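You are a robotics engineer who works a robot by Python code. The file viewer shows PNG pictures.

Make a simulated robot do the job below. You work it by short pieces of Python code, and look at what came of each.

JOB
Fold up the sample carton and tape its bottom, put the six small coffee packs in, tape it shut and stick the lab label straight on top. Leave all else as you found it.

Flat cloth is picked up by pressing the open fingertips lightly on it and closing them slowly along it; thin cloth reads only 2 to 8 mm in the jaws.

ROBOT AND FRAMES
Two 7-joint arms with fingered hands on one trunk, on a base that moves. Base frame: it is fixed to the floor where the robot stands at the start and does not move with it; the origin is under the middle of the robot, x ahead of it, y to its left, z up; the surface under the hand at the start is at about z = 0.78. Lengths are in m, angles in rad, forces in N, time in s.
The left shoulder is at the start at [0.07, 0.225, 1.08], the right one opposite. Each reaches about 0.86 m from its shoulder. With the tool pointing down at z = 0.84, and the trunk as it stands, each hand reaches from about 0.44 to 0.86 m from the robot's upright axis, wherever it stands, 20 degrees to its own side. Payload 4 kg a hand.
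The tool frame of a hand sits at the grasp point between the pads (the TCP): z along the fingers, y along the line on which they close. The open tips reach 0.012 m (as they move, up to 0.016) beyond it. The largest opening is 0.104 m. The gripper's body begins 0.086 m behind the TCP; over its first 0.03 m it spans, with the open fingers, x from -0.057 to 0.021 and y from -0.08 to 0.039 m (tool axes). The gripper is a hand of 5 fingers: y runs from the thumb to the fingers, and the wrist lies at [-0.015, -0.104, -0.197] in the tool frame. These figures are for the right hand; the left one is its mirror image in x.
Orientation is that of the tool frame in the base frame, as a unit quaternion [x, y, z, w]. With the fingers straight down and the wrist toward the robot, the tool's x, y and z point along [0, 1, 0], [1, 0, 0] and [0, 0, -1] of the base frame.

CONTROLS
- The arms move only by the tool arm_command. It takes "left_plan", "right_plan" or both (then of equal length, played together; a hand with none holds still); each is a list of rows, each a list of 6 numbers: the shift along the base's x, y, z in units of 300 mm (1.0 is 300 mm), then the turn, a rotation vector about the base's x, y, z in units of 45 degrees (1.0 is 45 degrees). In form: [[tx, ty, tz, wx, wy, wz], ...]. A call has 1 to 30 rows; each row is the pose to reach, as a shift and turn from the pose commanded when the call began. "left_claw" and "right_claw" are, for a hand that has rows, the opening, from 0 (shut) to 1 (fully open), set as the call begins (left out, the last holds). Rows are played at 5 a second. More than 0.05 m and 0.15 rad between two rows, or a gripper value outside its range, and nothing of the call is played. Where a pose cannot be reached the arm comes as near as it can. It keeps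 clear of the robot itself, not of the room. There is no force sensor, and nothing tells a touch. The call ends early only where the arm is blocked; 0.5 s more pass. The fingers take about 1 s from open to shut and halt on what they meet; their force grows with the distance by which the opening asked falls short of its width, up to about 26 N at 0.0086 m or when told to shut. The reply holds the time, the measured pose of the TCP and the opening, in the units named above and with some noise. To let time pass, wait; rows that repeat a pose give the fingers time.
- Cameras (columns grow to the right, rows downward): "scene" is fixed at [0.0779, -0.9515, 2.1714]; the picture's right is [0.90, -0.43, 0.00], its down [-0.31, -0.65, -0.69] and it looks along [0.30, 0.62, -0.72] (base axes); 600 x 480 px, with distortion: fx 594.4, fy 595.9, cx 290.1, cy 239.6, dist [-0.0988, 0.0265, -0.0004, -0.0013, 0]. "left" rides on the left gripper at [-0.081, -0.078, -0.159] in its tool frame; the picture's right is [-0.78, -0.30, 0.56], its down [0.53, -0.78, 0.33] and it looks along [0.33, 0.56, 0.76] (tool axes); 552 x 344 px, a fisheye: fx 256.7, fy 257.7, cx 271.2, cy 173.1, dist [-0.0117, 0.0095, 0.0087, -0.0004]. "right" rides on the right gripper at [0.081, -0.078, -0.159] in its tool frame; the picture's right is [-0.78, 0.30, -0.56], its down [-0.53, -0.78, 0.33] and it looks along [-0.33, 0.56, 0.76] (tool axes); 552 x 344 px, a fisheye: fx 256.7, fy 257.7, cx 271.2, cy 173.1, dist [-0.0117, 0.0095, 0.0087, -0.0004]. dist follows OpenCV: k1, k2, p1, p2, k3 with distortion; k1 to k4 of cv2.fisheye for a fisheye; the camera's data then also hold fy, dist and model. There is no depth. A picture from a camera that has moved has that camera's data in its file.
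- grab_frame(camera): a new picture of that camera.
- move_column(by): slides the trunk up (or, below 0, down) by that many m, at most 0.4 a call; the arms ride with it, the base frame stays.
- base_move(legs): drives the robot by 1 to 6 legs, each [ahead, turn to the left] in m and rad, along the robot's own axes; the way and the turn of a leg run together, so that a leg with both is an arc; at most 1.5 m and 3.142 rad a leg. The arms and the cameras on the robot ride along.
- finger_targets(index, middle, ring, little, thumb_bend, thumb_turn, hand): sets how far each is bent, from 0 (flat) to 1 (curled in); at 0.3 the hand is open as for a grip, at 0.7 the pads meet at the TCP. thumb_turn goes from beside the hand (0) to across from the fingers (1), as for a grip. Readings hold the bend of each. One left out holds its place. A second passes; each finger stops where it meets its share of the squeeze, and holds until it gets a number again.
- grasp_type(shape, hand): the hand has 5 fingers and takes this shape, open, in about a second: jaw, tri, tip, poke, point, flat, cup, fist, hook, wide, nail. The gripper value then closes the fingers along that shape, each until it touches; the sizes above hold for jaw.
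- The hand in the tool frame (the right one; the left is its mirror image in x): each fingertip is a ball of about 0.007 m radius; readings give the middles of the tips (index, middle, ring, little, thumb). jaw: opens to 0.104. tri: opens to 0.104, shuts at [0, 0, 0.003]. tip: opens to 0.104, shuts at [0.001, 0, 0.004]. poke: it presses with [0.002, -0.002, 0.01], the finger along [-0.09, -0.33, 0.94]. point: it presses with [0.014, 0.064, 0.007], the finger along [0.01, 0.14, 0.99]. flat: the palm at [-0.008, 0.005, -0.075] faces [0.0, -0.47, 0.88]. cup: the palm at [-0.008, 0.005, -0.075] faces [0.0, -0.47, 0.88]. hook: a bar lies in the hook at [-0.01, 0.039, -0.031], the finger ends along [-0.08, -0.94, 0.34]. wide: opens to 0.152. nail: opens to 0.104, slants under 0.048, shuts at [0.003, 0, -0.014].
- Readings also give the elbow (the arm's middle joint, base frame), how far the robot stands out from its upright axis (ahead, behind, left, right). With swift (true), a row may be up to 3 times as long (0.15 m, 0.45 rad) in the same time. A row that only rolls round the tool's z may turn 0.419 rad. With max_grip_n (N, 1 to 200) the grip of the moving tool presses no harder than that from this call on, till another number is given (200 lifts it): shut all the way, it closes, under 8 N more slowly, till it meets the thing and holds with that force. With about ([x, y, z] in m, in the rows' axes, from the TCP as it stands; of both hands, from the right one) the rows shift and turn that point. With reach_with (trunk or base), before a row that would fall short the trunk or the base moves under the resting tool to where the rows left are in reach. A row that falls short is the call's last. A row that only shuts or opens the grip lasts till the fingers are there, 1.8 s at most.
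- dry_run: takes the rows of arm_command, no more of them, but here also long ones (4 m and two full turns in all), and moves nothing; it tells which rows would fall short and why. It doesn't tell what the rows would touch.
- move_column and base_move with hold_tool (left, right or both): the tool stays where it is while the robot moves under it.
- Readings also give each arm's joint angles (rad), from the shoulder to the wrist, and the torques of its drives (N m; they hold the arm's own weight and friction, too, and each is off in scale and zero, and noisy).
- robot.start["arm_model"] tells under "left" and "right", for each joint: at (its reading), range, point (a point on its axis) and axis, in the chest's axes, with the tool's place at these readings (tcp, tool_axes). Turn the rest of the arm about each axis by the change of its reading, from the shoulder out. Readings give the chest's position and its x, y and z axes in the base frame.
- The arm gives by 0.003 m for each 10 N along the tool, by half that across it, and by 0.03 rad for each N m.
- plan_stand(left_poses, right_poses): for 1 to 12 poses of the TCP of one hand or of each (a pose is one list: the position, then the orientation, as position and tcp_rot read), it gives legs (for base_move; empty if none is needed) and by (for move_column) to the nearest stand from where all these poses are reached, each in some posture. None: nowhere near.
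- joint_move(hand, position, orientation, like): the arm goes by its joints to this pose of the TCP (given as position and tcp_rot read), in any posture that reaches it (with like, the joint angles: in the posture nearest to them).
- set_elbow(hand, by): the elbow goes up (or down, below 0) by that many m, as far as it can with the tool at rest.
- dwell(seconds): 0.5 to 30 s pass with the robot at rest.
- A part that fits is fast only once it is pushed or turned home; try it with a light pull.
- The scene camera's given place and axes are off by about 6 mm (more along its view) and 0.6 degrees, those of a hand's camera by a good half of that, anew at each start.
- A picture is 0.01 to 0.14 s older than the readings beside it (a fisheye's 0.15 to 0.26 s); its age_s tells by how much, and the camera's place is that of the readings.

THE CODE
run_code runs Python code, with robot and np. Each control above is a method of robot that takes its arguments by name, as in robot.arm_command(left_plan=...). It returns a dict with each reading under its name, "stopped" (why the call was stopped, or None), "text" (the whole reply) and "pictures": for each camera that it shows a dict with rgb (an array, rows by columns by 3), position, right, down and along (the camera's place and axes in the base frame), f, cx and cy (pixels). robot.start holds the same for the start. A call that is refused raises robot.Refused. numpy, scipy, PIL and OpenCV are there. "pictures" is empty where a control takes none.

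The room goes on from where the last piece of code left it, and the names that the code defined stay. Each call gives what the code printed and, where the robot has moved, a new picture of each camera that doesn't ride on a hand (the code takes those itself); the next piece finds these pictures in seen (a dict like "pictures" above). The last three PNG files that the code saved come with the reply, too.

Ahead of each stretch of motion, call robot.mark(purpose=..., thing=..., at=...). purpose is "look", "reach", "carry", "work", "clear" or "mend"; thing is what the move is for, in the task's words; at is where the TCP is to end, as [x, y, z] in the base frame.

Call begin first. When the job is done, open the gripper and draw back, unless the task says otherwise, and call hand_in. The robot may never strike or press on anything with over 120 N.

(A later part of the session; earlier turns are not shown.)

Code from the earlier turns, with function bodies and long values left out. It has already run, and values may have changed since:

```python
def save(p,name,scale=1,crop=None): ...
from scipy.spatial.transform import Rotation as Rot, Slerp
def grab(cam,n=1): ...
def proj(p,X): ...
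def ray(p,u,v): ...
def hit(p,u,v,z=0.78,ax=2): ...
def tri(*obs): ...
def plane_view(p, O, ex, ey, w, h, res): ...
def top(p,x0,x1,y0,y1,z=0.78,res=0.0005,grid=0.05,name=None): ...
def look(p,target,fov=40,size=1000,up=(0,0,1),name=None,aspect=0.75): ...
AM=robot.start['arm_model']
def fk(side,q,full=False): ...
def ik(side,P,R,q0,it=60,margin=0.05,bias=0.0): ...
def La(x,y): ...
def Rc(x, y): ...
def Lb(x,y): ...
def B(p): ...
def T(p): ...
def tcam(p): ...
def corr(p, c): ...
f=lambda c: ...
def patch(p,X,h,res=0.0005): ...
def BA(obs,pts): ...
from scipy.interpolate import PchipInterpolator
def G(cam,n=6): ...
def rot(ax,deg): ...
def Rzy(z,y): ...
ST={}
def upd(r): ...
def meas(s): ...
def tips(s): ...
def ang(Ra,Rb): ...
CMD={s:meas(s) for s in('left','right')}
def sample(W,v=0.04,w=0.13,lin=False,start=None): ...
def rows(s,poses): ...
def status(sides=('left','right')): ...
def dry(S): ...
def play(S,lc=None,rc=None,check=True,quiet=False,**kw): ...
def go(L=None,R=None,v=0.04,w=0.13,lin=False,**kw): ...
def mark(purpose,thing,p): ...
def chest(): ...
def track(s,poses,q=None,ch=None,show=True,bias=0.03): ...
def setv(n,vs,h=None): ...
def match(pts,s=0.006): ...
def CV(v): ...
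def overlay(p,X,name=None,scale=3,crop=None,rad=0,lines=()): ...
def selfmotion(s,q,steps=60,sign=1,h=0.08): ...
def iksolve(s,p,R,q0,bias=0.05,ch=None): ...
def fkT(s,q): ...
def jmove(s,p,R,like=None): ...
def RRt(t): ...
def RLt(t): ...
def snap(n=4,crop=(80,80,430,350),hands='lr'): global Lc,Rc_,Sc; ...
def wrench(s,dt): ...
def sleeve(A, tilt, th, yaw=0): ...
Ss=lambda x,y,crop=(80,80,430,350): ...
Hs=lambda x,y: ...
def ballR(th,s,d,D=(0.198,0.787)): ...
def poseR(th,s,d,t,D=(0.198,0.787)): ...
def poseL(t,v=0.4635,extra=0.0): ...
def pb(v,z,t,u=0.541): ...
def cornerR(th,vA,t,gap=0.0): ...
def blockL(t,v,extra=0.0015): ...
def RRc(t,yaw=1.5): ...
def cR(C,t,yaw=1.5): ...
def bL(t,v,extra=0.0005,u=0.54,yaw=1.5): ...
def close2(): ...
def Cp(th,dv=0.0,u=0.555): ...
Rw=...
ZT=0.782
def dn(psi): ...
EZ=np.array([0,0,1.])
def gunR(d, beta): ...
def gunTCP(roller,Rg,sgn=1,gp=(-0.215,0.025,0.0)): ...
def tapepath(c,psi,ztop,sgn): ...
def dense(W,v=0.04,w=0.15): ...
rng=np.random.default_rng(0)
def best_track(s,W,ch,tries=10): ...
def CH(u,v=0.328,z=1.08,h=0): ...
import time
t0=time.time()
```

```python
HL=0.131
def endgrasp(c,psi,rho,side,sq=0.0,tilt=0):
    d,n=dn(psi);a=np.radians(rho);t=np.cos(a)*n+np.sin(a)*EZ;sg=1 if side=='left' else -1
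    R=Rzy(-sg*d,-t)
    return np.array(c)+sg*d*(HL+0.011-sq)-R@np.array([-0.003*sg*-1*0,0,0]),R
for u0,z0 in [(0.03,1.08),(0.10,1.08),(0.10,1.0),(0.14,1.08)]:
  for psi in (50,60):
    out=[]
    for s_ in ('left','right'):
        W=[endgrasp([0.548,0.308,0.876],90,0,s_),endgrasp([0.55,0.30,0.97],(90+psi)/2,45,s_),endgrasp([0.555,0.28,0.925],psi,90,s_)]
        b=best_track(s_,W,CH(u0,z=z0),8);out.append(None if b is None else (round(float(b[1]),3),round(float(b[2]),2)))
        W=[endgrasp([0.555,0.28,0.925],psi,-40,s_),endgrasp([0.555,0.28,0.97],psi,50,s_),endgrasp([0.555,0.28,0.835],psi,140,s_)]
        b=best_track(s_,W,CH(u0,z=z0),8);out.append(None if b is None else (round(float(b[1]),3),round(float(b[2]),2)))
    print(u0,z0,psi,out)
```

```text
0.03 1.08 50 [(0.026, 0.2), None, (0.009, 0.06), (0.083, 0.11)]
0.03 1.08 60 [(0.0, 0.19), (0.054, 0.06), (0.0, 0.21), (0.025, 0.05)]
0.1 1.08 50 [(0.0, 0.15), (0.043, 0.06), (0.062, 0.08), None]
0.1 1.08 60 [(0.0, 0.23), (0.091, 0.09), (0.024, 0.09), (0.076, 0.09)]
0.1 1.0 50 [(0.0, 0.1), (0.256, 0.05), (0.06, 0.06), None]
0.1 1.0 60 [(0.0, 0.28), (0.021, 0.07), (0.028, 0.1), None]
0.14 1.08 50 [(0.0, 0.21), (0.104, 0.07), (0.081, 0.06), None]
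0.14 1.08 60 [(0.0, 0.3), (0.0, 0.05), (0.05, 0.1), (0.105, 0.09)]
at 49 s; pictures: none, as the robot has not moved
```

```python
def rep(b):
    if b is None: return 'None'
    Q=b[3];return 'err %.3f mg %.2f q0 %s qm %s q1 %s elbz %.2f'%(b[1],b[2],Q[0].round(1),Q[len(Q)//2].round(1),Q[-1].round(1),min(x[3][2] for x in b[4]))
t0=time.time()
for u0 in (0.03,0.1):
  for p0,p1 in [(90,90),(70,70),(55,90),(55,70),(55,55)]:
    for s_ in ('left','right'):
        W=[endgrasp([0.555,0.30,0.925],p0,-40,s_),endgrasp([0.555,0.30,0.97],(p0+p1)/2,50,s_),endgrasp([0.555,0.30,0.835],p1,140,s_)]
        print(u0,p0,p1,s_,rep(best_track(s_,W,CH(u0),20)))
print(time.time()-t0)
```

```text
0.03 90 90 left err 0.000 mg 0.27 q0 [ 0.2  0.3 -0.   1.7  2.2 -0.9 -0.5] qm [ 0.7  0.9 -0.5  2.   1.6 -1.   1.8] q1 [ 0.9  0.6 -0.9  1.2  2.2 -1.7  2.5] elbz 0.78
0.03 90 90 right err 0.000 mg 0.16 q0 [ 0.2  0.3  0.1  1.6  2.1 -1.1 -0.5] qm [ 0.6  1.  -0.3  1.9  1.8 -1.1  1.7] q1 [ 0.9  0.7 -0.8  1.1  2.2 -1.8  2.4] elbz 0.78
0.03 70 70 left err 0.021 mg 0.05 q0 [ 0.6  0.2 -0.1  1.1  2.2 -1.4 -0.5] qm [ 0.9  0.6 -0.6  1.4  1.9 -1.4  1.4] q1 [ 1.4  0.3 -1.9  0.4  2.7 -2.   1.9] elbz 0.82
0.03 70 70 right err 0.000 mg 0.13 q0 [ 0.   1.  -0.5  2.   0.7  0.5  1.1] qm [ 0.2  0.6  0.1  2.3  1.2 -1.3  2.2] q1 [ 0.4  0.8 -0.3  1.7  2.  -1.5  2.8] elbz 0.80
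0.03 55 90 left err 0.000 mg 0.17 q0 [ 1.1  0.1  0.   0.3  2.  -1.8 -0.7] qm [ 0.8  0.5 -0.3  1.5  1.7 -1.5  1.4] q1 [ 0.9  0.6 -0.8  1.2  2.1 -1.8  2.5] elbz 0.84
0.03 55 90 right err 0.000 mg 0.05 q0 [-0.3  0.5 -0.2  2.3  0.5  0.2  0.9] qm [ 0.2  0.5  0.2  2.3  1.2 -1.5  2.1] q1 [ 0.9  0.7 -0.8  1.1  2.1 -1.9  2.4] elbz 0.77
0.03 55 70 left err 0.021 mg 0.05 q0 [ 1.1  0.1  0.   0.3  2.  -1.8 -0.7] qm [ 1.   0.4 -0.4  1.2  1.7 -1.6  1.2] q1 [ 1.4  0.2 -2.   0.4  2.8 -2.   1.9] elbz 0.87
0.03 55 70 right err 0.032 mg 0.09 q0 [-0.3  0.6 -0.2  2.3 -2.4 -0.2 -2.4] qm [ 0.2  0.5  0.1  2.4 -2.2  1.5 -0.9] q1 [ 0.4  0.8 -0.3  1.7 -1.1  1.5 -0.3] elbz 0.76
0.03 55 55 left err 0.066 mg 0.05 q0 [ 1.1  0.1 -0.1  0.3  2.1 -1.8 -0.8] qm [ 1.1  0.4 -0.6  0.9  1.8 -1.7  1. ] q1 [ 1.4  0.2 -1.8  0.3  2.6 -2.   1.7] elbz 0.89
0.03 55 55 right err 0.054 mg 0.07 q0 [-0.3  0.8 -0.3  2.3 -2.  -0.4 -2.8] qm [ 0.2  0.3  0.1  2.4 -2.3  1.6 -0.9] q1 [ 0.1  0.7 -0.   2.  -1.4  1.4 -0.1] elbz 0.75
0.1 90 90 left err 0.000 mg 0.26 q0 [-0.   0.3  0.   1.9  2.2 -0.9 -0.5] qm [ 0.5  1.1 -0.4  2.2  1.6 -0.9  1.9] q1 [ 0.8  0.8 -0.9  1.5  2.2 -1.6  2.6] elbz 0.77
0.1 90 90 right err 0.000 mg 0.32 q0 [-0.   0.4  0.2  1.9  2.2 -1.  -0.5] qm [ 0.3  1.2 -0.2  2.1  1.9 -0.9  1.7] q1 [ 0.8  0.9 -0.8  1.5  2.2 -1.7  2.5] elbz 0.77
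0.1 70 70 left err 0.000 mg 0.07 q0 [ 0.4  0.4 -0.2  1.5  2.3 -1.2 -0.5] qm [ 0.8  0.8 -0.6  1.8  1.9 -1.2  1.5] q1 [ 1.2  0.5 -1.3  0.9  2.3 -1.9  2.2] elbz 0.80
0.1 70 70 right err 0.038 mg 0.08 q0 [-0.4  0.2  0.2  2.2  2.1 -0.7 -0.6] qm [-0.1  0.9  0.2  2.4  1.4 -1.1  2.1] q1 [ 0.2  1.  -0.3  1.9  2.1 -1.3  2.8] elbz 0.77
0.1 55 90 left err 0.000 mg 0.43 q0 [ 0.7  0.2 -0.2  1.   2.3 -1.6 -0.5] qm [ 0.7  0.9 -0.5  1.8  1.9 -1.2  1.5] q1 [ 0.8  0.8 -0.9  1.5  2.2 -1.6  2.6] elbz 0.82
0.1 55 90 right err 0.060 mg 0.10 q0 [-0.6  0.6 -0.1  2.4  0.5  0.3  0.8] qm [-0.1  1.   0.2  2.4  1.5 -0.9  2.1] q1 [ 0.7  0.8 -0.7  1.5  2.2 -1.7  2.5] elbz 0.84
0.1 55 70 left err 0.000 mg 0.06 q0 [ 0.7  0.2 -0.1  1.   2.2 -1.6 -0.5] qm [ 0.9  0.7 -0.6  1.6  1.9 -1.4  1.4] q1 [ 1.2  0.5 -1.3  0.9  2.3 -1.9  2.2] elbz 0.83
0.1 55 70 right err 0.084 mg 0.08 q0 [ 0.1  1.3 -1.1  2.4  1.4  1.1  0.1] qm [-0.2  1.9 -0.2  2.4  2.2  0.   1.7] q1 [-0.9  1.8  0.4  2.2  2.6 -0.8  2.4] elbz 0.96
0.1 55 55 left err 0.036 mg 0.05 q0 [ 0.7  0.2 -0.1  1.   2.2 -1.6 -0.5] qm [ 1.   0.6 -0.6  1.4  1.9 -1.6  1.2] q1 [ 1.4  0.3 -1.7  0.7  2.5 -2.   1.9] elbz 0.83
0.1 55 55 right err 0.109 mg 0.07 q0 [-0.6 -0.1  0.2  2.4  2.  -0.6 -0.7] qm [ 0.2  1.7 -0.6  2.4  1.9 -0.   1.9] q1 [-1.   1.7  0.4  2.3  2.6 -0.5  2.4] elbz 0.80
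19.18739938735962
at 49 s; pictures: none, as the robot has not moved
```

```python
HL=0.131
cb=np.array([0.548,0.3085,0.876])
def eg(c,psi,rho,gap): return endgrasp(c,psi,rho,'left',-gap),endgrasp(c,psi,rho,'right',-gap)
l0,r0=eg(cb,90,0,0.012)
Lw=[([0.546,0.47,0.85],RLt(76)),l0];Rw=[([0.546,0.115,0.915],RRt(35)),r0]
PSI=55;c1=np.array([0.545,0.285,ZT+0.141])
seq=[(cb,90,0),(cb+[0,0,0.04],90,4),(cb+[0,-0.005,0.095],80,35),(c1+[0,0.005,0.05],66,68),(c1+[0,0,0.022],57,87),(c1,PSI,90)]
TW=[eg(c,p,r_,-0.003) for c,p,r_ in seq]
S=sample({'left':Lw+[t[0] for t in TW],'right':Rw+[t[1] for t in TW]})
track('left',S['left']);track('right',S['right']);print(dry(S))
```

```text
left 0 [ 0.27  1.13 -0.6   1.96  1.65 -0.33  0.67] 0.0 0.0 [0.19 0.83 0.94]
left 4 [ 0.12  1.03 -0.39  1.93  1.87 -0.39  0.45] 0.0 0.0 [0.18 0.82 0.91]
left 8 [ 0.02  0.85 -0.18  1.9   1.9  -0.53  0.39] 0.0 0.0 [0.16 0.79 0.86]
left 12 [-0.01  0.67 -0.04  1.88  1.89 -0.66  0.38] 0.0 0.0 [0.15 0.75 0.82]
left 16 [ 0.11  0.78 -0.12  1.99  1.74 -0.62  0.85] 0.0 0.0 [0.18 0.77 0.85]
left 20 [ 0.56  0.88 -0.35  1.82  1.8  -1.02  1.37] 0.0 0.0 [0.26 0.78 0.91]
left 24 [ 0.97  0.72 -0.6   1.42  1.9  -1.51  1.57] 0.0 0.0 [0.35 0.73 0.95]
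left 28 [ 1.27  0.38 -0.87  0.68  1.86 -1.94  1.45] 0.0 0.0 [0.42 0.63 1.  ]
 worst 0.0 0.0
right 0 [ 1.93  0.71 -1.81  2.01 -2.02  1.44 -1.9 ] 0.0 0.0 [ 0.3  -0.13  1.17]
right 4 [ 1.72  1.01 -1.64  2.03 -1.91  1.03 -1.94] 0.0 0.0 [ 0.24 -0.19  1.11]
right 8 [ 1.37  1.18 -1.48  1.94 -1.56  0.55 -2.21] 0.0 0.0 [ 0.19 -0.21  1.05]
right 12 [ 0.51  0.98 -0.69  1.78 -0.99  0.5  -2.85] 0.0 0.0 [ 0.16 -0.18  0.92]
right 16 [ 0.38  0.79 -0.43  1.87 -1.27  0.57 -2.38] 0.0 0.0 [ 0.15 -0.14  0.87]
right 20 [ 0.62  1.08 -0.64  2.13 -1.7   0.61 -1.23] 0.0 0.0 [ 0.15 -0.2   0.95]
right 24 [ 0.68  1.15 -0.62  2.27 -1.74  0.84 -0.57] 0.0 0.0 [ 0.15 -0.21  0.98]
right 28 [ 0.58  1.17 -0.67  2.35 -1.78  0.85 -0.08] 0.0 0.0 [ 0.13 -0.21  0.97]
 worst 0.0 0.0
every row is in reach
left fingertips at the last pose, as now bent (base frame): [[0.537, 0.51, 0.889], [0.521, 0.517, 0.889], [0.508, 0.527, 0.888], [0.499, 0.544, 0.886], [0.532, 0.513, 0.958]]
right fingertips at the last pose, as now bent (base frame): [[0.428, 0.263, 0.894], [0.412, 0.269, 0.894], [0.396, 0.272, 0.894], [0.377, 0.267, 0.891], [0.422, 0.264, 0.953]]
at 49 s; pictures: scene
```

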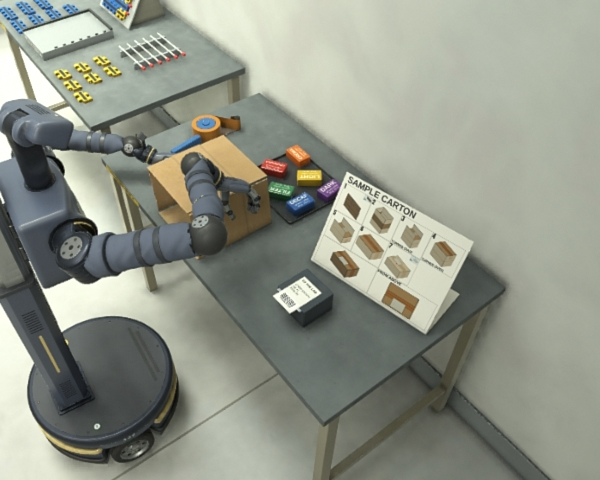

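```python
l0,r0=eg(cb,90,0,0.008);Lw[-1]=l0;Rw[-1]=r0
mark('reach','sample carton',r0[0])
go(L=Lw,R=Rw,rc=0.52,v=0.03)
tq0={s:np.array(ST[s+'_joint torques']) for s in CMD}
snap()
print(tips('left'),tips('right'))
```

```text
left p [0.5495 0.4584 0.8764] err mm [ 1.5 -0.1  0.4] rot [-0.1 -0.1 -0.1] w 0.0544 q [ 0.03  0.81 -0.22  1.87  2.21 -0.48  0.18] elb [0.16 0.78 0.85]
right p [0.5472 0.1593 0.8759] err mm [-0.8  0.8 -0.1] rot [0.  0.2 0.3] w 0.0528 q [ 0.32  0.75 -0.48  1.7  -0.87  0.59 -3.  ] elb [ 0.15 -0.13  0.85]
[[0.5834 0.4551 0.883 ]
 [0.5831 0.454  0.8655]
 [0.5848 0.458  0.8496]
 [0.5866 0.47   0.8341]
 [0.5147 0.4563 0.8763]] [[0.5812 0.1635 0.8814]
 [0.5807 0.164  0.8649]
 [0.5807 0.1596 0.8486]
 [0.5845 0.1476 0.8342]
 [0.5128 0.162  0.8759]]
at 52 s; pictures: scene, l.png, r.png, s.png
```

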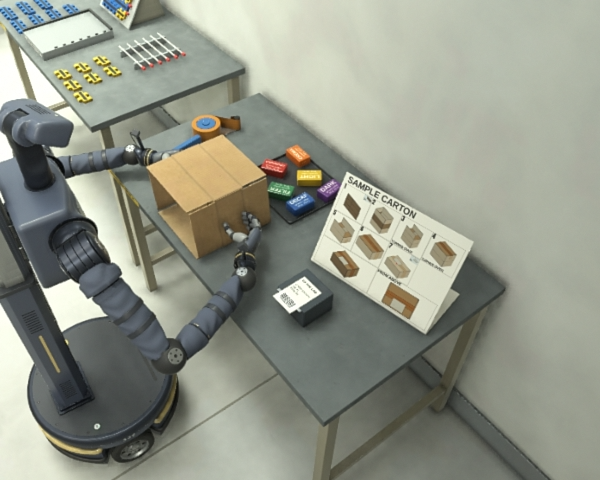

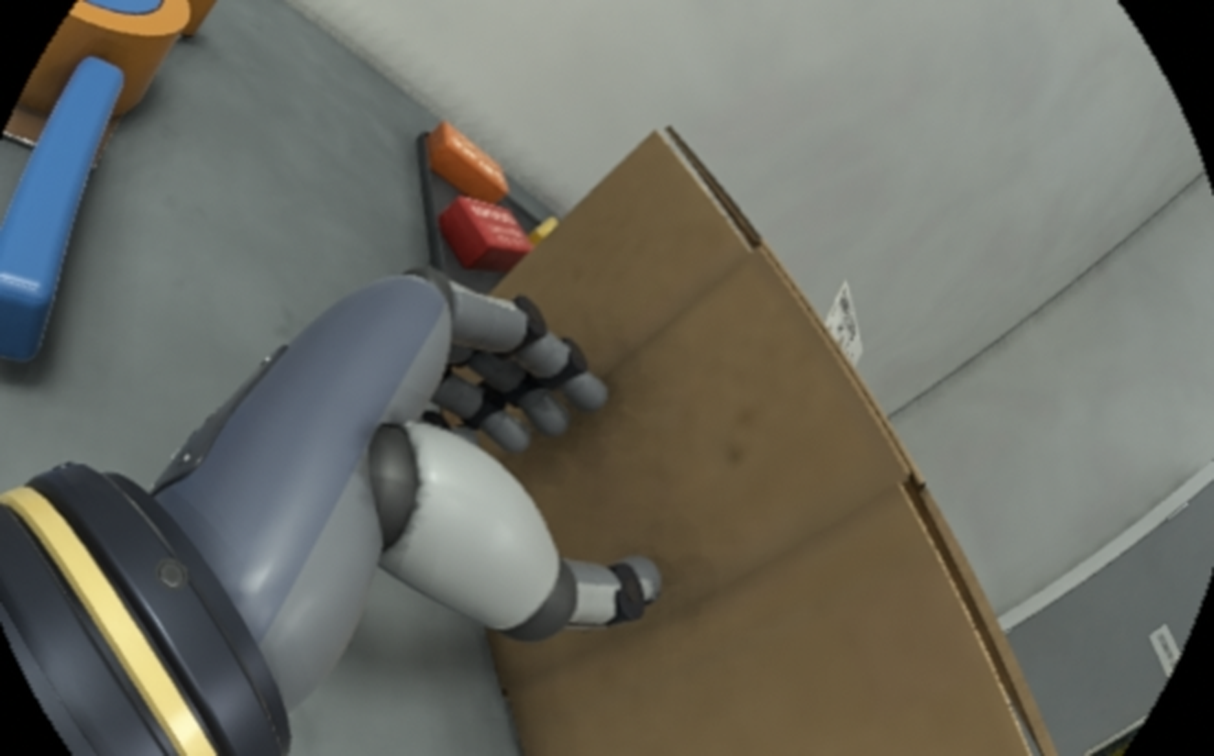

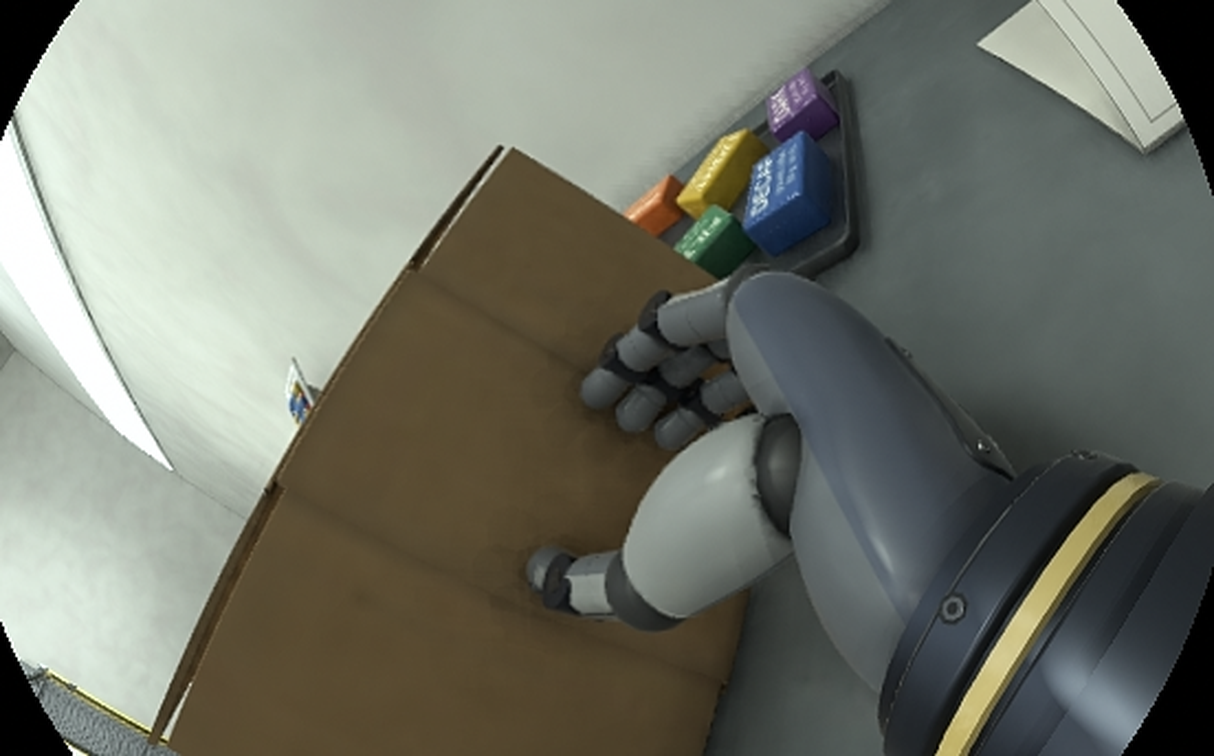

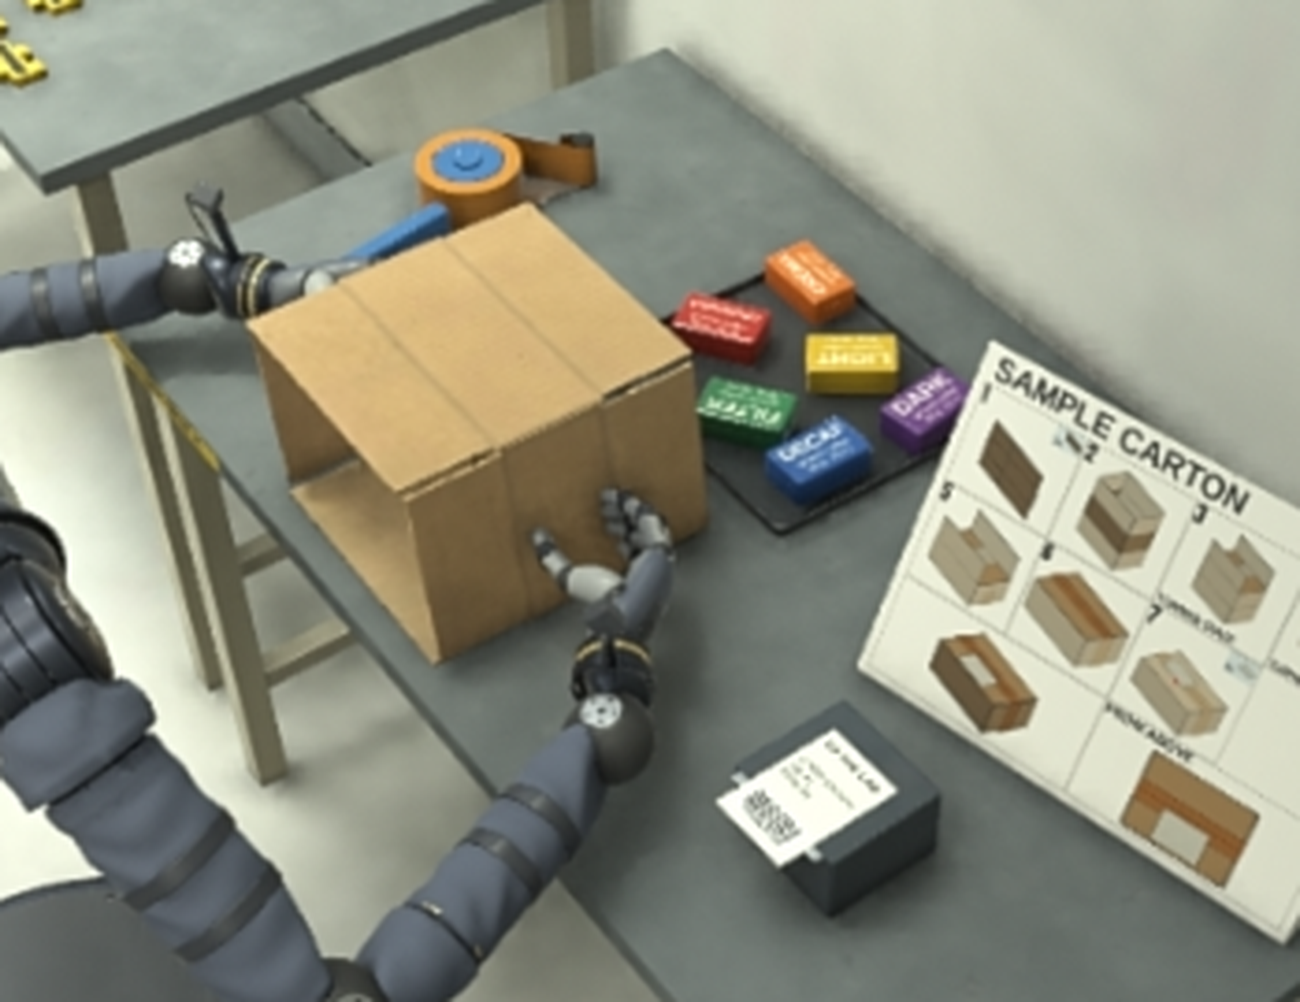

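```python
mark('reach','sample carton',CMD['left'][0]+[0,-0.010,0])
go(L=[(CMD['left'][0]+[-0.001,-0.010,0],CMD['left'][1])],R=[(CMD['right'][0]+[0.001,0.002,0],CMD['right'][1])],v=0.005)
for s_ in CMD: print(s_,wrench(s_,np.array(ST[s_+'_joint torques'])-tq0[s_]),ST[s_+'_fingertips'])
```

```text
left p [0.5467 0.4492 0.8773] err mm [-0.3  0.7  1.3] rot [-0.3  0.1  0.2] w 0.0546 q [ 0.04  0.8  -0.24  1.88  2.19 -0.45  0.2 ] elb [0.16 0.78 0.85]
right p [0.5486 0.159  0.8754] err mm [-0.4 -1.5 -0.6] rot [-0.  -0.  -0.1] w 0.0531 q [ 0.3   0.71 -0.41  1.7  -0.96  0.62 -2.95] elb [ 0.15 -0.11  0.84]
left [ 4.4396 -7.1963 -1.4693] [[-0.0065, 0.0339, 0.0033], [0.011, 0.0336, 0.0043], [0.0269, 0.0352, 0.0003], [0.0423, 0.037, -0.0117], [-0.0002, -0.0366, 0.0033]]
right [ 0.9688  8.2973 -0.8787] [[0.0056, 0.034, 0.004], [-0.0103, 0.0337, 0.0028], [-0.0272, 0.0336, 0.0001], [-0.0415, 0.0374, -0.0119], [-0.0001, -0.0344, 0.0029]]
at 53 s; pictures: scene
```

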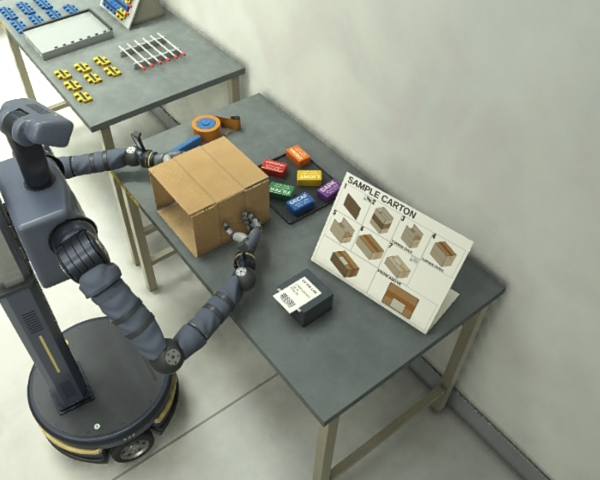

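```python
def rigid(G0,c0,c,Rm): return {s:(np.array(c)+Rm@(G0[s][0]-c0),Rm@G0[s][1]) for s in G0}
G0={'left':(CMD['left'][0]+[0,-0.001,0],CMD['left'][1]),'right':(CMD['right'][0]+[0,0.001,0],CMD['right'][1])}
c0=(G0['left'][0]+G0['right'][0])/2
seq=[(c0+[0,0,0.002],90,0),(c0+[0,0,0.04],90,4),(c0+[0,-0.005,0.095],80,35),(c1+[0,0.005,0.052],66,68),(c1+[0,0,0.022],57,87),(c1+[0,0,0.004],PSI,90)]
# dense waypoints keep the two hands' distance exact
tt=np.array([0,1.5,7,13,17,20.]);ts=np.linspace(0,20,27)
arr=PchipInterpolator(tt,np.array([np.r_[c,p,r_] for c,p,r_ in seq]))(ts)
P=[rigid(G0,c0,a[:3],rot('z',a[3]-90)@rot('v',a[4])) for a in arr]
S={s:[p[s] for p in P] for s in G0}
print(max(ang(S['left'][i][1],S['left'][i+1][1]) for i in range(26)))
mark('carry','sample carton',S['right'][-1][0])
play(S)
snap()
```

```text
0.09140143102570904
left p [0.6283 0.405  0.9277] err mm [ 1.3  2.8 -0.3] rot [ 0.3 -0.   0.2] w 0.0542 q [ 1.36  0.42 -1.12  0.66  2.07 -1.88  1.41] elb [0.42 0.64 1.02]
right p [0.4609 0.1666 0.9246] err mm [-2.1 -1.3 -1.4] rot [0.1 0.  0.1] w 0.0541 q [ 0.7   1.25 -0.82  2.36 -1.74  0.75 -0.08] elb [ 0.13 -0.22  1.  ]
at 59 s; pictures: scene, l.png, r.png, s.png
```

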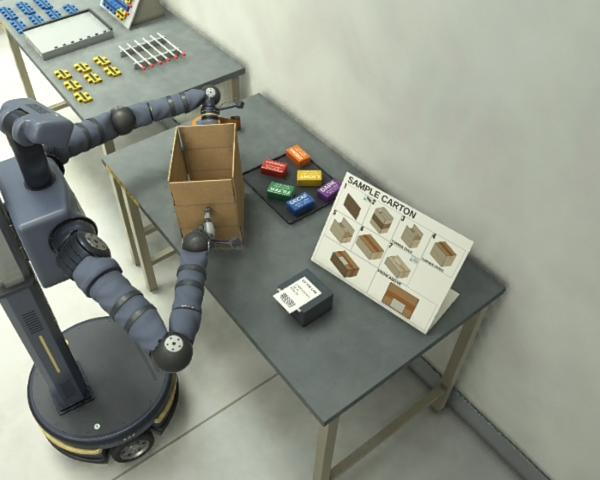

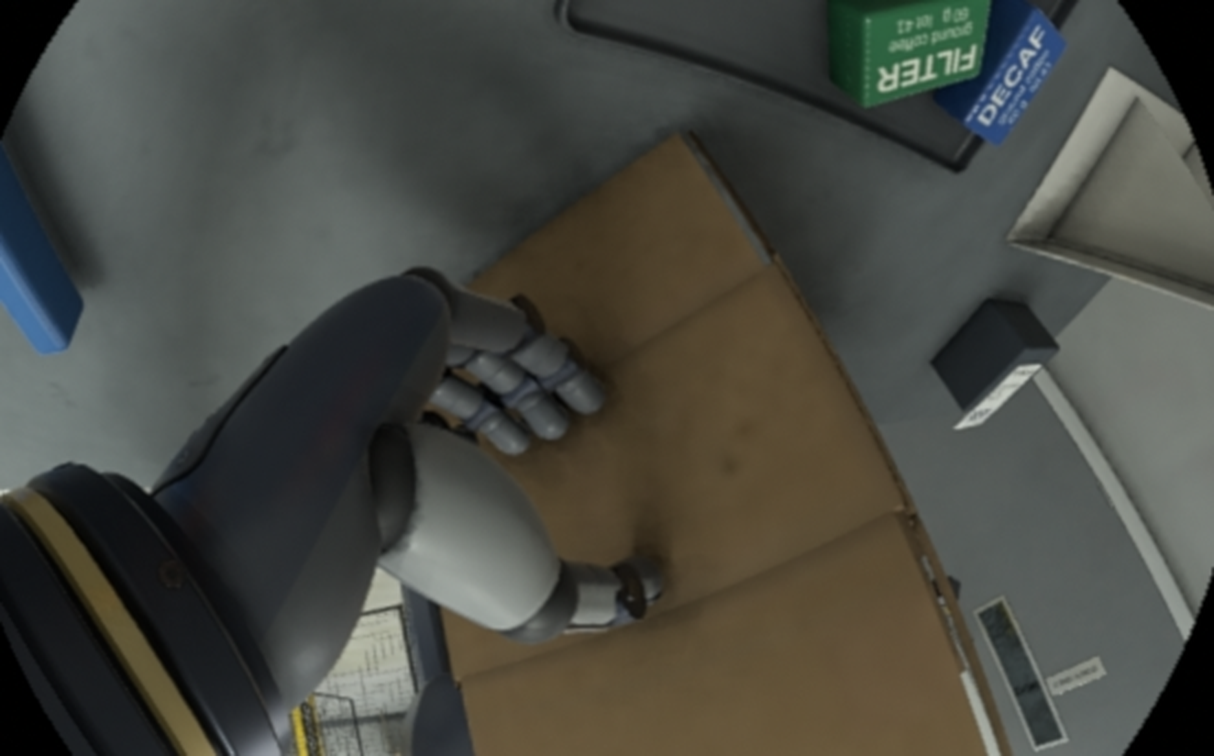

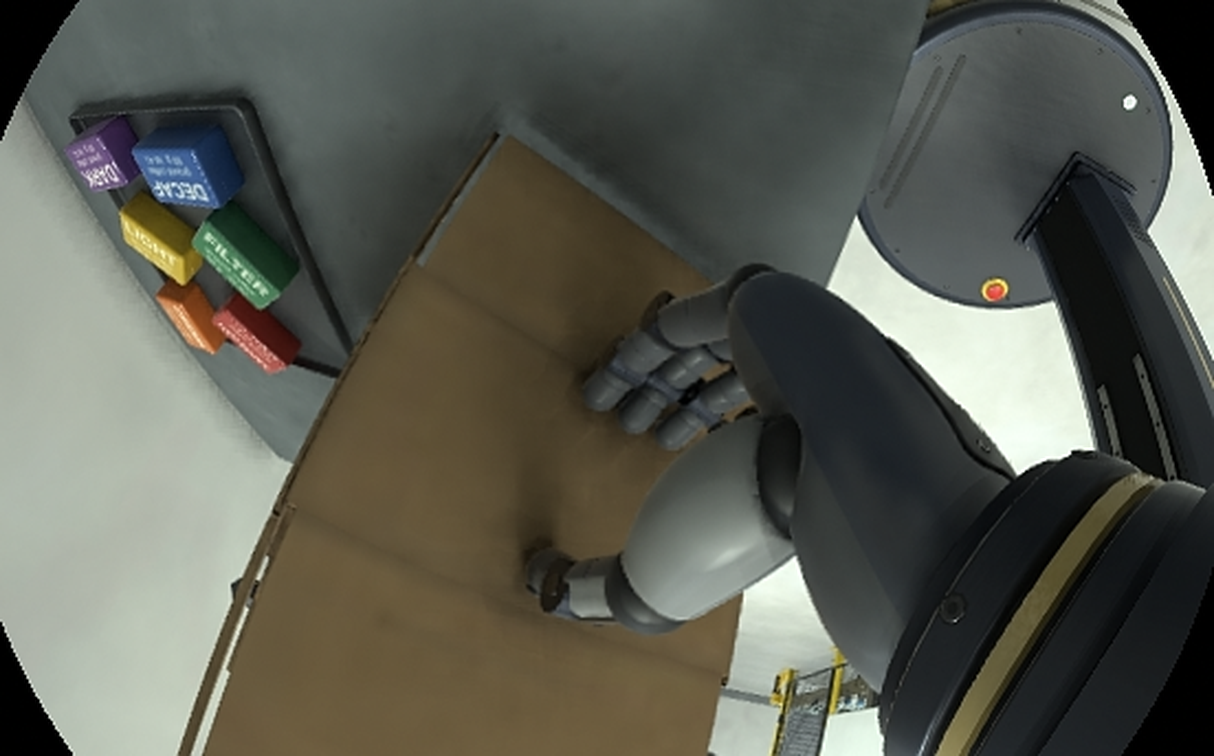

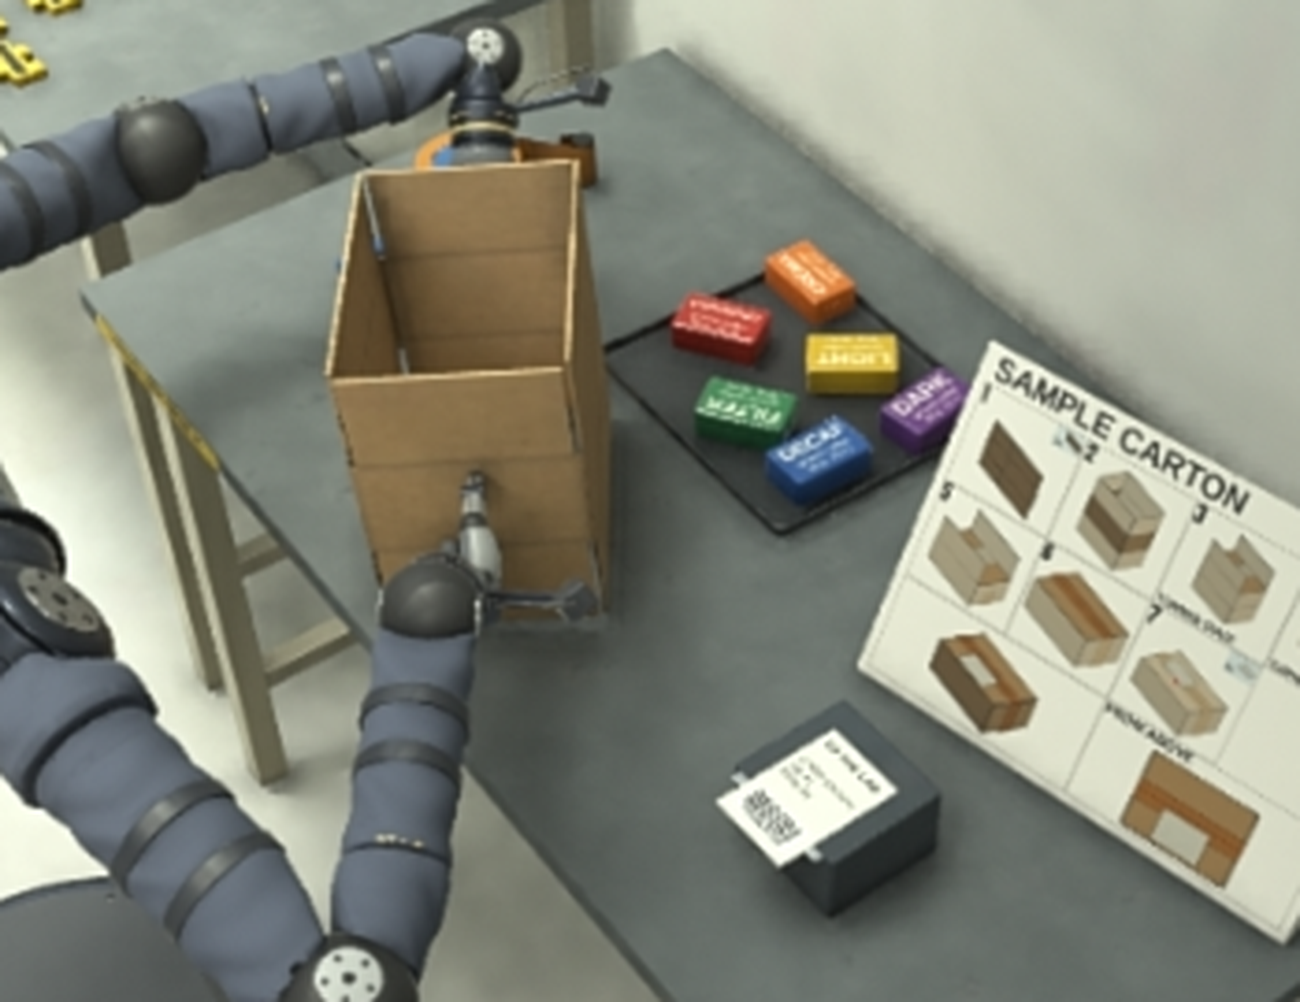

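```python
d,n=dn(PSI);bc=np.array([0.5446,0.2858,0.0])
def bx(s,m,z): return bc+s*d+m*n+z*EZ
def Rd(tilt=0,yaw=0,side=0):
    # tool z down, y along d; tilt>0: tool z leans towards +d ; yaw about vertical; side>0: tool z leans towards +n
    return rot('z',yaw)@rot(d,side)@rot(n,-tilt)@Rzy(-EZ,d)
print(Rd(30)[:,2]@d,Rd(0,0,30)[:,2]@n)
SHUT={'right':np.array([[0.006,0.007,0.004],[-0.011,0.007,0.004],[-0.027,0.008,0],[-0.042,0.01,-0.012],[0,-0.008,0.003]])}
SHUT['left']=SHUT['right']*[-1,1,1]
def flapTCP(side,hinge,inw,phi,r,R,gap=0.0,balls=None):
    a=np.radians(phi);e=np.cos(a)*EZ+np.sin(a)*inw;m=np.sin(a)*EZ-np.cos(a)*inw
    b=(SHUT[side] if balls is None else balls)@R.T
    return hinge+r*e+m*((-b@m).max()+0.007+0.0015+gap),R
def shortpose(phi,tl,tr,r=0.06,gap=0,zh=0.972):
    return flapTCP('left',bx(0.133,-0.005,zh),-d,phi,r,Rd(tl),gap),flapTCP('right',bx(-0.133,0.005,zh),d,phi,r,Rd(tr),gap)
FS=[shortpose(0,-45,20,0.072,0.012),shortpose(15,-42,18,0.07),shortpose(40,-33,14,0.066),shortpose(65,-22,8,0.062),shortpose(90,-10,3,0.06),shortpose(105,-4,0,0.06),shortpose(120,0,0,0.06)]
lo_=(CMD['left'][0]+[0,0,-0.004],CMD['left'][1]);ro_=(CMD['right'][0]+[0,0,-0.004],CMD['right'][1])
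Lw=[(bx(0.165,0,0.93),Rd(-85)),(bx(0.175,0,0.98),Rd(-70)),(bx(0.175,0,1.02),Rd(-58)),(bx(0.17,0,1.04),Rd(-50)),FS[0][0]]
Rw=[(bx(-0.165,0,0.93),Rd(-85,180)),(bx(-0.185,-0.02,0.98),Rd(-45,180+10)),(bx(-0.19,-0.02,1.02),Rd(-10,180+65)),(bx(-0.18,-0.005,1.045),Rd(10,180+125)),FS[0][1]]
print(ang(Rw[0][1],CMD['right'][1]),ang(Lw[0][1],CMD['left'][1]))
S=sample({'left':[lo_]+Lw+[f[0] for f in FS[1:]],'right':[ro_]+Rw+[f[1] for f in FS[1:]]})
track('left',S['left']);track('right',S['right']);print(dry(S))
```

```text
0.5 0.5
0.08726646259971653 0.08726646259971631
left 0 [ 1.41  0.41 -1.13  0.58  1.98 -1.91  1.35] 0.0 0.0 [0.43 0.63 1.04]
left 5 [ 1.53  0.45 -1.17  0.73  1.86 -1.91  1.47] 0.0 0.0 [0.43 0.64 1.08]
left 11 [ 1.62  0.45 -1.21  0.81  1.8  -1.93  1.53] 0.0 0.0 [0.43 0.64 1.1 ]
left 16 [ 1.68  0.45 -1.24  0.86  1.75 -1.94  1.57] 0.0 0.0 [0.42 0.64 1.12]
left 21 [ 1.72  0.44 -1.27  0.9   1.72 -1.94  1.6 ] 0.0 0.0 [0.42 0.64 1.13]
left 26 [ 1.75  0.44 -1.3   0.93  1.7  -1.94  1.63] 0.0 0.0 [0.42 0.64 1.14]
left 32 [ 1.79  0.4  -1.37  1.18  1.65 -1.91  1.86] 0.0 0.0 [0.42 0.63 1.15]
left 37 [ 1.84  0.2  -1.71  1.48  1.35 -1.93  2.23] 0.0 0.0 [0.43 0.56 1.17]
 worst 0.0 0.0
right 0 [ 0.78  1.29 -0.8   2.37 -1.65  0.9  -0.09] 0.0 0.0 [ 0.13 -0.22  1.02]
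right 5 [ 1.44  0.95 -1.05  2.1  -1.42  1.77 -0.05] 0.0 0.0 [ 0.25 -0.18  1.06]
right 11 [ 1.91  0.77 -1.5   2.   -1.42  1.92 -0.61] 0.0 0.0 [ 0.29 -0.14  1.17]
right 16 [ 2.12  0.72 -1.67  2.11 -1.57  1.84 -1.09] 0.0 0.0 [ 0.28 -0.13  1.22]
right 21 [ 2.14  0.88 -1.6   2.32 -1.78  1.59 -1.58] 0.0 0.0 [ 0.24 -0.16  1.2 ]
right 26 [ 1.94  1.15 -1.44  2.37 -1.77  1.14 -2.26] 0.0 0.0 [ 0.19 -0.21  1.14]
right 32 [ 1.69  1.02 -1.3   2.16 -1.53  0.94 -2.85] 0.003 0.1 [ 0.23 -0.19  1.11]
right 37 [ 1.56  0.74 -1.33  1.97 -1.61  1.15 -2.94] 0.0 0.0 [ 0.31 -0.13  1.08]
 worst 0.0124 0.12
every row is in reach
left fingertips at the last pose, as now bent (base frame): [[0.53, 0.483, 0.951], [0.514, 0.49, 0.951], [0.5, 0.497, 0.955], [0.487, 0.505, 0.967], [0.498, 0.422, 0.952]]
right fingertips at the last pose, as now bent (base frame): [[0.45, 0.357, 0.952], [0.466, 0.351, 0.951], [0.48, 0.344, 0.955], [0.495, 0.341, 0.967], [0.427, 0.291, 0.952]]
at 59 s; pictures: scene
```

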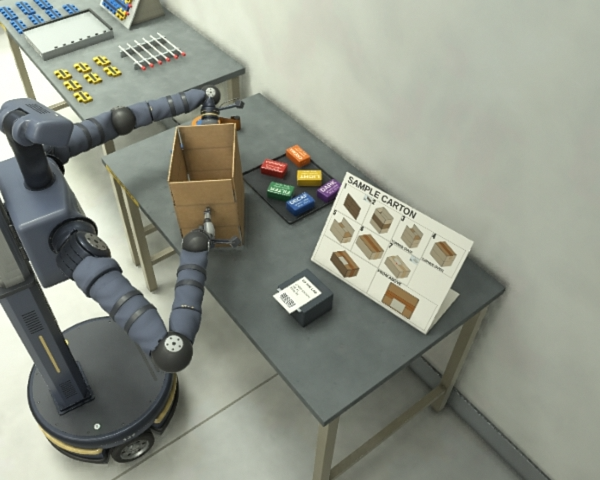

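```python
def Rflat(az,pitch,roll=0):
    # flat hand, palm down, fingers heading az (deg from +u), pitched down by pitch
    h=np.array([np.cos(np.radians(az)),np.sin(np.radians(az)),0]);a=np.radians(pitch)
    f=np.cos(a)*h-np.sin(a)*EZ;m=-np.sin(a)*h-np.cos(a)*EZ
    y=0.882*f-0.471*m;z=0.471*f+0.882*m
    return rot(f,roll)@Rzy(z,y)
c_,C_=chest()
for dz in (0,0.1):
  for az in (90,105):
    R=Rflat(az,12);p=bx(0.02,0.025,0.987)-R@np.array([-0.008,0.106,-0.02])
    for seed in ([1.56,0.74,-1.33,1.97,-1.61,1.15,-2.94],[1.56,0.74,-1.33,1.97,1.53,-1.15,0.2],[2.0,0.9,-2,1.8,-1.0,0.8,-2.9]):
        q,e,a,el=iksolve('right',p,R,seed,0.0,(c_+[0,0,dz],C_));print(dz,az,q.round(2),round(e,3),round(a,2),el.round(2))
```

```text
0 90 [ 1.56  0.78 -1.33  2.14 -1.71  0.94 -2.94] 0.084 0.49 [ 0.3  -0.14  1.08]
0 90 [ 1.33  0.71 -1.16  1.61  2.07 -1.18 -0.87] 0.0 0.0 [ 0.31 -0.13  1.03]
0 90 [ 1.89  0.7  -1.62  1.97 -1.25  0.95 -2.9 ] 0.109 0.64 [ 0.31 -0.12  1.17]
0 105 [ 1.56  0.72 -1.33  2.14 -1.75  0.96 -2.94] 0.114 0.71 [ 0.31 -0.13  1.08]
0 105 [ 1.37  0.53 -1.16  1.28  2.17 -1.46 -1.18] 0.0 0.0 [ 0.35 -0.08  1.03]
0 105 [ 2.19  0.53 -1.92  1.91 -1.    0.8  -2.9 ] 0.148 0.95 [ 0.3  -0.07  1.25]
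0.1 90 [ 1.56  0.73 -1.33  2.13 -1.69  1.08 -2.94] 0.145 0.51 [ 0.31 -0.13  1.18]
0.1 90 [ 1.17  0.71 -1.23  1.58  2.03 -1.06 -1.04] 0.0 0.0 [ 0.3  -0.12  1.08]
0.1 90 [ 2.38  0.12 -2.52  2.06 -1.3  -0.25 -2.9 ] 0.173 0.31 [0.31 0.05 1.41]
0.1 105 [ 1.56  0.67 -1.33  2.13 -1.72  1.1  -2.94] 0.166 0.72 [ 0.32 -0.11  1.18]
0.1 105 [ 1.22  0.52 -1.22  1.25  2.12 -1.36 -1.33] 0.0 0.0 [ 0.34 -0.08  1.09]
0.1 105 [ 2.12  0.34 -2.07  1.79 -1.    0.8  -2.9 ] 0.154 1.06 [ 0.34 -0.02  1.34]
at 59 s; pictures: none, as the robot has not moved
```

```python
def jpath(s,Q,nn):
    Q=np.array(Q);t=np.r_[0,np.cumsum(np.abs(np.diff(Q,axis=0)).max(1))];f=PchipInterpolator(t,Q)
    return [fkT(s,q) for q in f(np.linspace(0,t[-1],nn+1))]
def fixends(P,a,b):
    # spread the model's small error so that the path starts at a and ends at b
    N=len(P)-1;da=a[0]-P[0][0];db=b[0]-P[-1][0];ra=Rot.from_matrix(a[1]@P[0][1].T).as_rotvec();rb=Rot.from_matrix(b[1]@P[-1][1].T).as_rotvec()
    return [(p+da*(1-i/N)+db*i/N,Rot.from_rotvec(ra*(1-i/N)+rb*i/N).as_matrix()@R) for i,(p,R) in enumerate(P)]
qn=np.array(ST['right_joint angles'])
pa=(bx(-0.18,-0.01,0.95),Rd(-80,180));qa=iksolve('right',*pa,qn,0)[0]
pb_=(bx(-0.185,0,1.06),Rd(20));qb=iksolve('right',*pb_,[1.6,1.1,-1.2,2.3,1.45,-0.9,0.5],0)[0]
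print(qa,qb)
qm=(qa+qb)/2+np.array([0,0.0,0,0.05,0,0,0])
PR=fixends(jpath('right',[qa,qm,qb],24),pa,pb_)
for p,R in PR[::2]: print(((p-bc)@np.array([d,n,EZ]).T).round(3),(((p+R@np.array([0,0.045,-0.02]))-bc)@d).round(3),(((p+R@np.array([0.081,-0.078,-0.159]))-bc)@np.array([d,n,EZ]).T).round(2))
print(max(ang(PR[i][1],PR[i+1][1]) for i in range(24)))
Rh=Rflat(100,12);hold=(bx(0.02,0.025,1.0)-Rh@np.array([-0.008,0.106,-0.02]),Rh)
print(robot.dry_run(right_plan=rows('right',PR+[FS[0][1],FS[3][1],FS[-1][1],FS[3][1],hold]))['text'])
```

```text
[ 0.8546  1.3118 -0.7657  2.353  -1.5515  1.0165 -0.0959] [ 1.591   1.264  -1.1278  2.188   1.929  -0.9469 -0.0807]
[-0.18 -0.01  0.95] -0.208 [-0.32 -0.09  1.05]
[-0.155  0.026  0.997] -0.174 [-0.31 -0.08  1.05]
[-0.139  0.045  1.051] -0.15 [-0.3  -0.07  1.05]
[-0.131  0.046  1.104] -0.135 [-0.29 -0.05  1.05]
[-0.129  0.03   1.149] -0.127 [-0.28 -0.03  1.05]
[-0.129  0.002  1.179] -0.123 [-0.28 -0.02  1.06]
[-0.131 -0.03   1.19 ] -0.121 [-0.28 -0.    1.06]
[-0.134 -0.059  1.183] -0.12 [-0.28  0.02  1.07]
[-0.138 -0.08   1.162] -0.12 [-0.28  0.03  1.09]
[-0.144 -0.086  1.131] -0.122 [-0.28  0.05  1.1 ]
[-0.153 -0.074  1.099] -0.126 [-0.29  0.06  1.13]
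[-0.166 -0.044  1.073] -0.135 [-0.3   0.07  1.15]
[-0.185  0.     1.06 ] -0.15 [-0.31  0.08  1.18]
0.15927979593903
every row is in reach
right fingertips at the last pose, as now bent (base frame): [[0.471, 0.353, 0.958], [0.487, 0.361, 0.957], [0.502, 0.365, 0.961], [0.516, 0.371, 0.973], [0.501, 0.294, 0.939]]
at 59 s; pictures: scene
```

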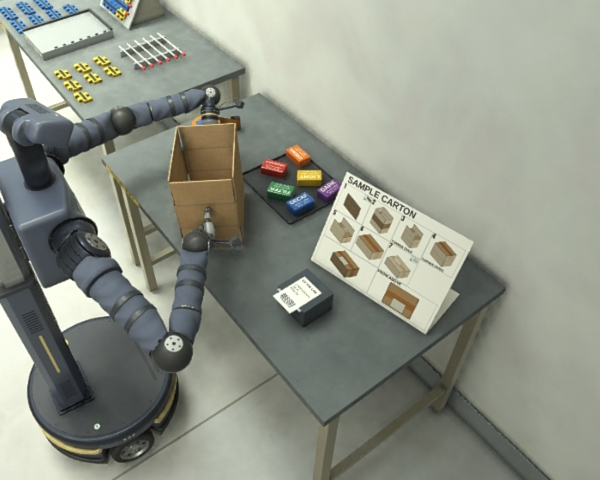

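```python
def shiftwrist(s,q,dw):
    q=np.array(q,float);c,C=chest();w0=fk(s,q,True)[2][5]+C.T@dw
    for _ in range(20):
        p,r,pt,ax=fk(s,q,True);J=np.cross(ax[:4],pt[5]-pt[:4]).T;q[:4]+=np.linalg.pinv(J)@(w0-pt[5])
    return q
pa=(bx(-0.185,-0.01,0.935),Rd(-82,180));qa=iksolve('right',*pa,qn,0)[0]
q1=shiftwrist('right',qa*0.75+qb*0.25,-0.04*d-0.025*n-0.02*EZ);q2=shiftwrist('right',(qa+qb)/2,-0.04*d-0.02*n-0.04*EZ);q3=shiftwrist('right',qa*0.25+qb*0.75,-0.025*d-0.02*EZ)
PR=fixends(jpath('right',[qa,q1,q2,q3,qb],27),pa,pb_)
FING=np.array([[0.006,0.034,0.004],[-0.011,0.034,0.004],[-0.027,0.035,0],[0,-0.035,0.003],[0,0,0.004],[-0.01,0.055,-0.04],[-0.04,0.05,-0.04]])
for p,R in PR[::3]:
    X=(p+FING@R.T-bc)@np.array([d,n,EZ]).T;k=X[:,0].argmax();print(X[k].round(3))
print(max(ang(PR[i][1],PR[i+1][1]) for i in range(27)),q1,q2,q3)
print(robot.dry_run(right_plan=rows('right',PR[:27]+[FS[0][1],FS[-1][1],hold]))['text'])
```

```text
[-0.177 -0.01   0.969]
[-0.175 -0.001  0.949]
[-0.163 -0.023  1.012]
[-0.156 -0.053  1.067]
[-0.16  -0.099  1.081]
[-0.168 -0.131  1.096]
[-0.166 -0.133  1.1  ]
[-0.159 -0.109  1.087]
[-0.151 -0.063  1.07 ]
[-0.147 -0.01   1.116]
0.14672098868365613 [ 0.9116  1.4875 -0.9011  2.2523 -0.689   0.4403 -0.1337] [ 1.0808  1.4706 -1.0185  2.2416  0.1837 -0.0221 -0.116 ] [ 1.3399  1.4016 -1.067   2.2664  1.0564 -0.4845 -0.0983]
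every row is in reach
right fingertips at the last pose, as now bent (base frame): [[0.471, 0.353, 0.958], [0.487, 0.361, 0.957], [0.502, 0.365, 0.961], [0.516, 0.371, 0.973], [0.501, 0.294, 0.939]]
at 59 s; pictures: scene
```

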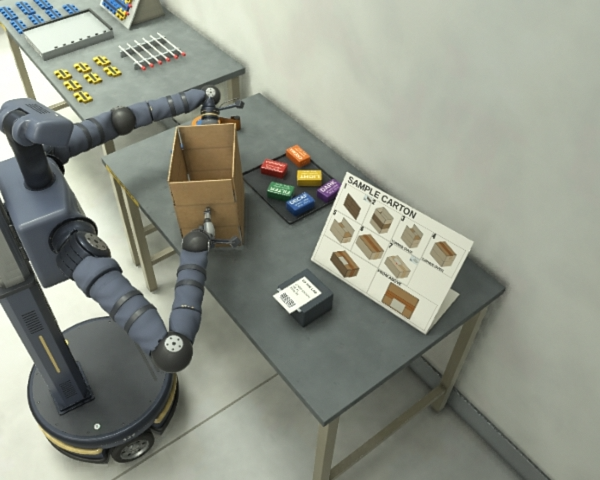

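```python
mark('carry','sample carton',ro_[0])
go(L=[lo_,(lo_[0]+0.012*d,lo_[1]),(lo_[0]+0.025*d+0.008*EZ,Rd(-85))],R=[ro_,(ro_[0]-0.012*d,ro_[1]),pa],v=[0.003,0.008,0.02],lin=True,quiet=True)
Lw=[(bx(0.175,0,0.98),Rd(-70)),(bx(0.175,0,1.02),Rd(-58)),(bx(0.168,-0.003,1.04),Rd(-48))]
SLp=sample({'left':Lw},v=0.0045,w=0.05)['left'];SLp=[SLp[int(round(i))] for i in np.linspace(0,len(SLp)-1,27)]
mark('reach','short bottom flaps',pb_[0])
play({'left':SLp,'right':PR[1:]},lc=0.0,rc=0.0)
snap(crop=(110,50,370,290))
```

```text
left p [0.6442 0.4225 1.0403] err mm [0.7 0.8 0.3] rot [-0.2 -0.2  0.2] w 0.0 q [ 1.79  0.43 -1.39  0.92  1.77 -1.9   1.62] elb [0.42 0.64 1.15]
right p [0.4359 0.1366 1.0613] err mm [-2.6  2.4  1.3] rot [-0.4 -0.  -0.1] w 0.0 q [ 2.08  1.28 -1.65  2.19  2.04 -0.83 -0.14] elb [ 0.14 -0.22  1.13]
at 67 s; pictures: scene, l.png, r.png, s.png
```

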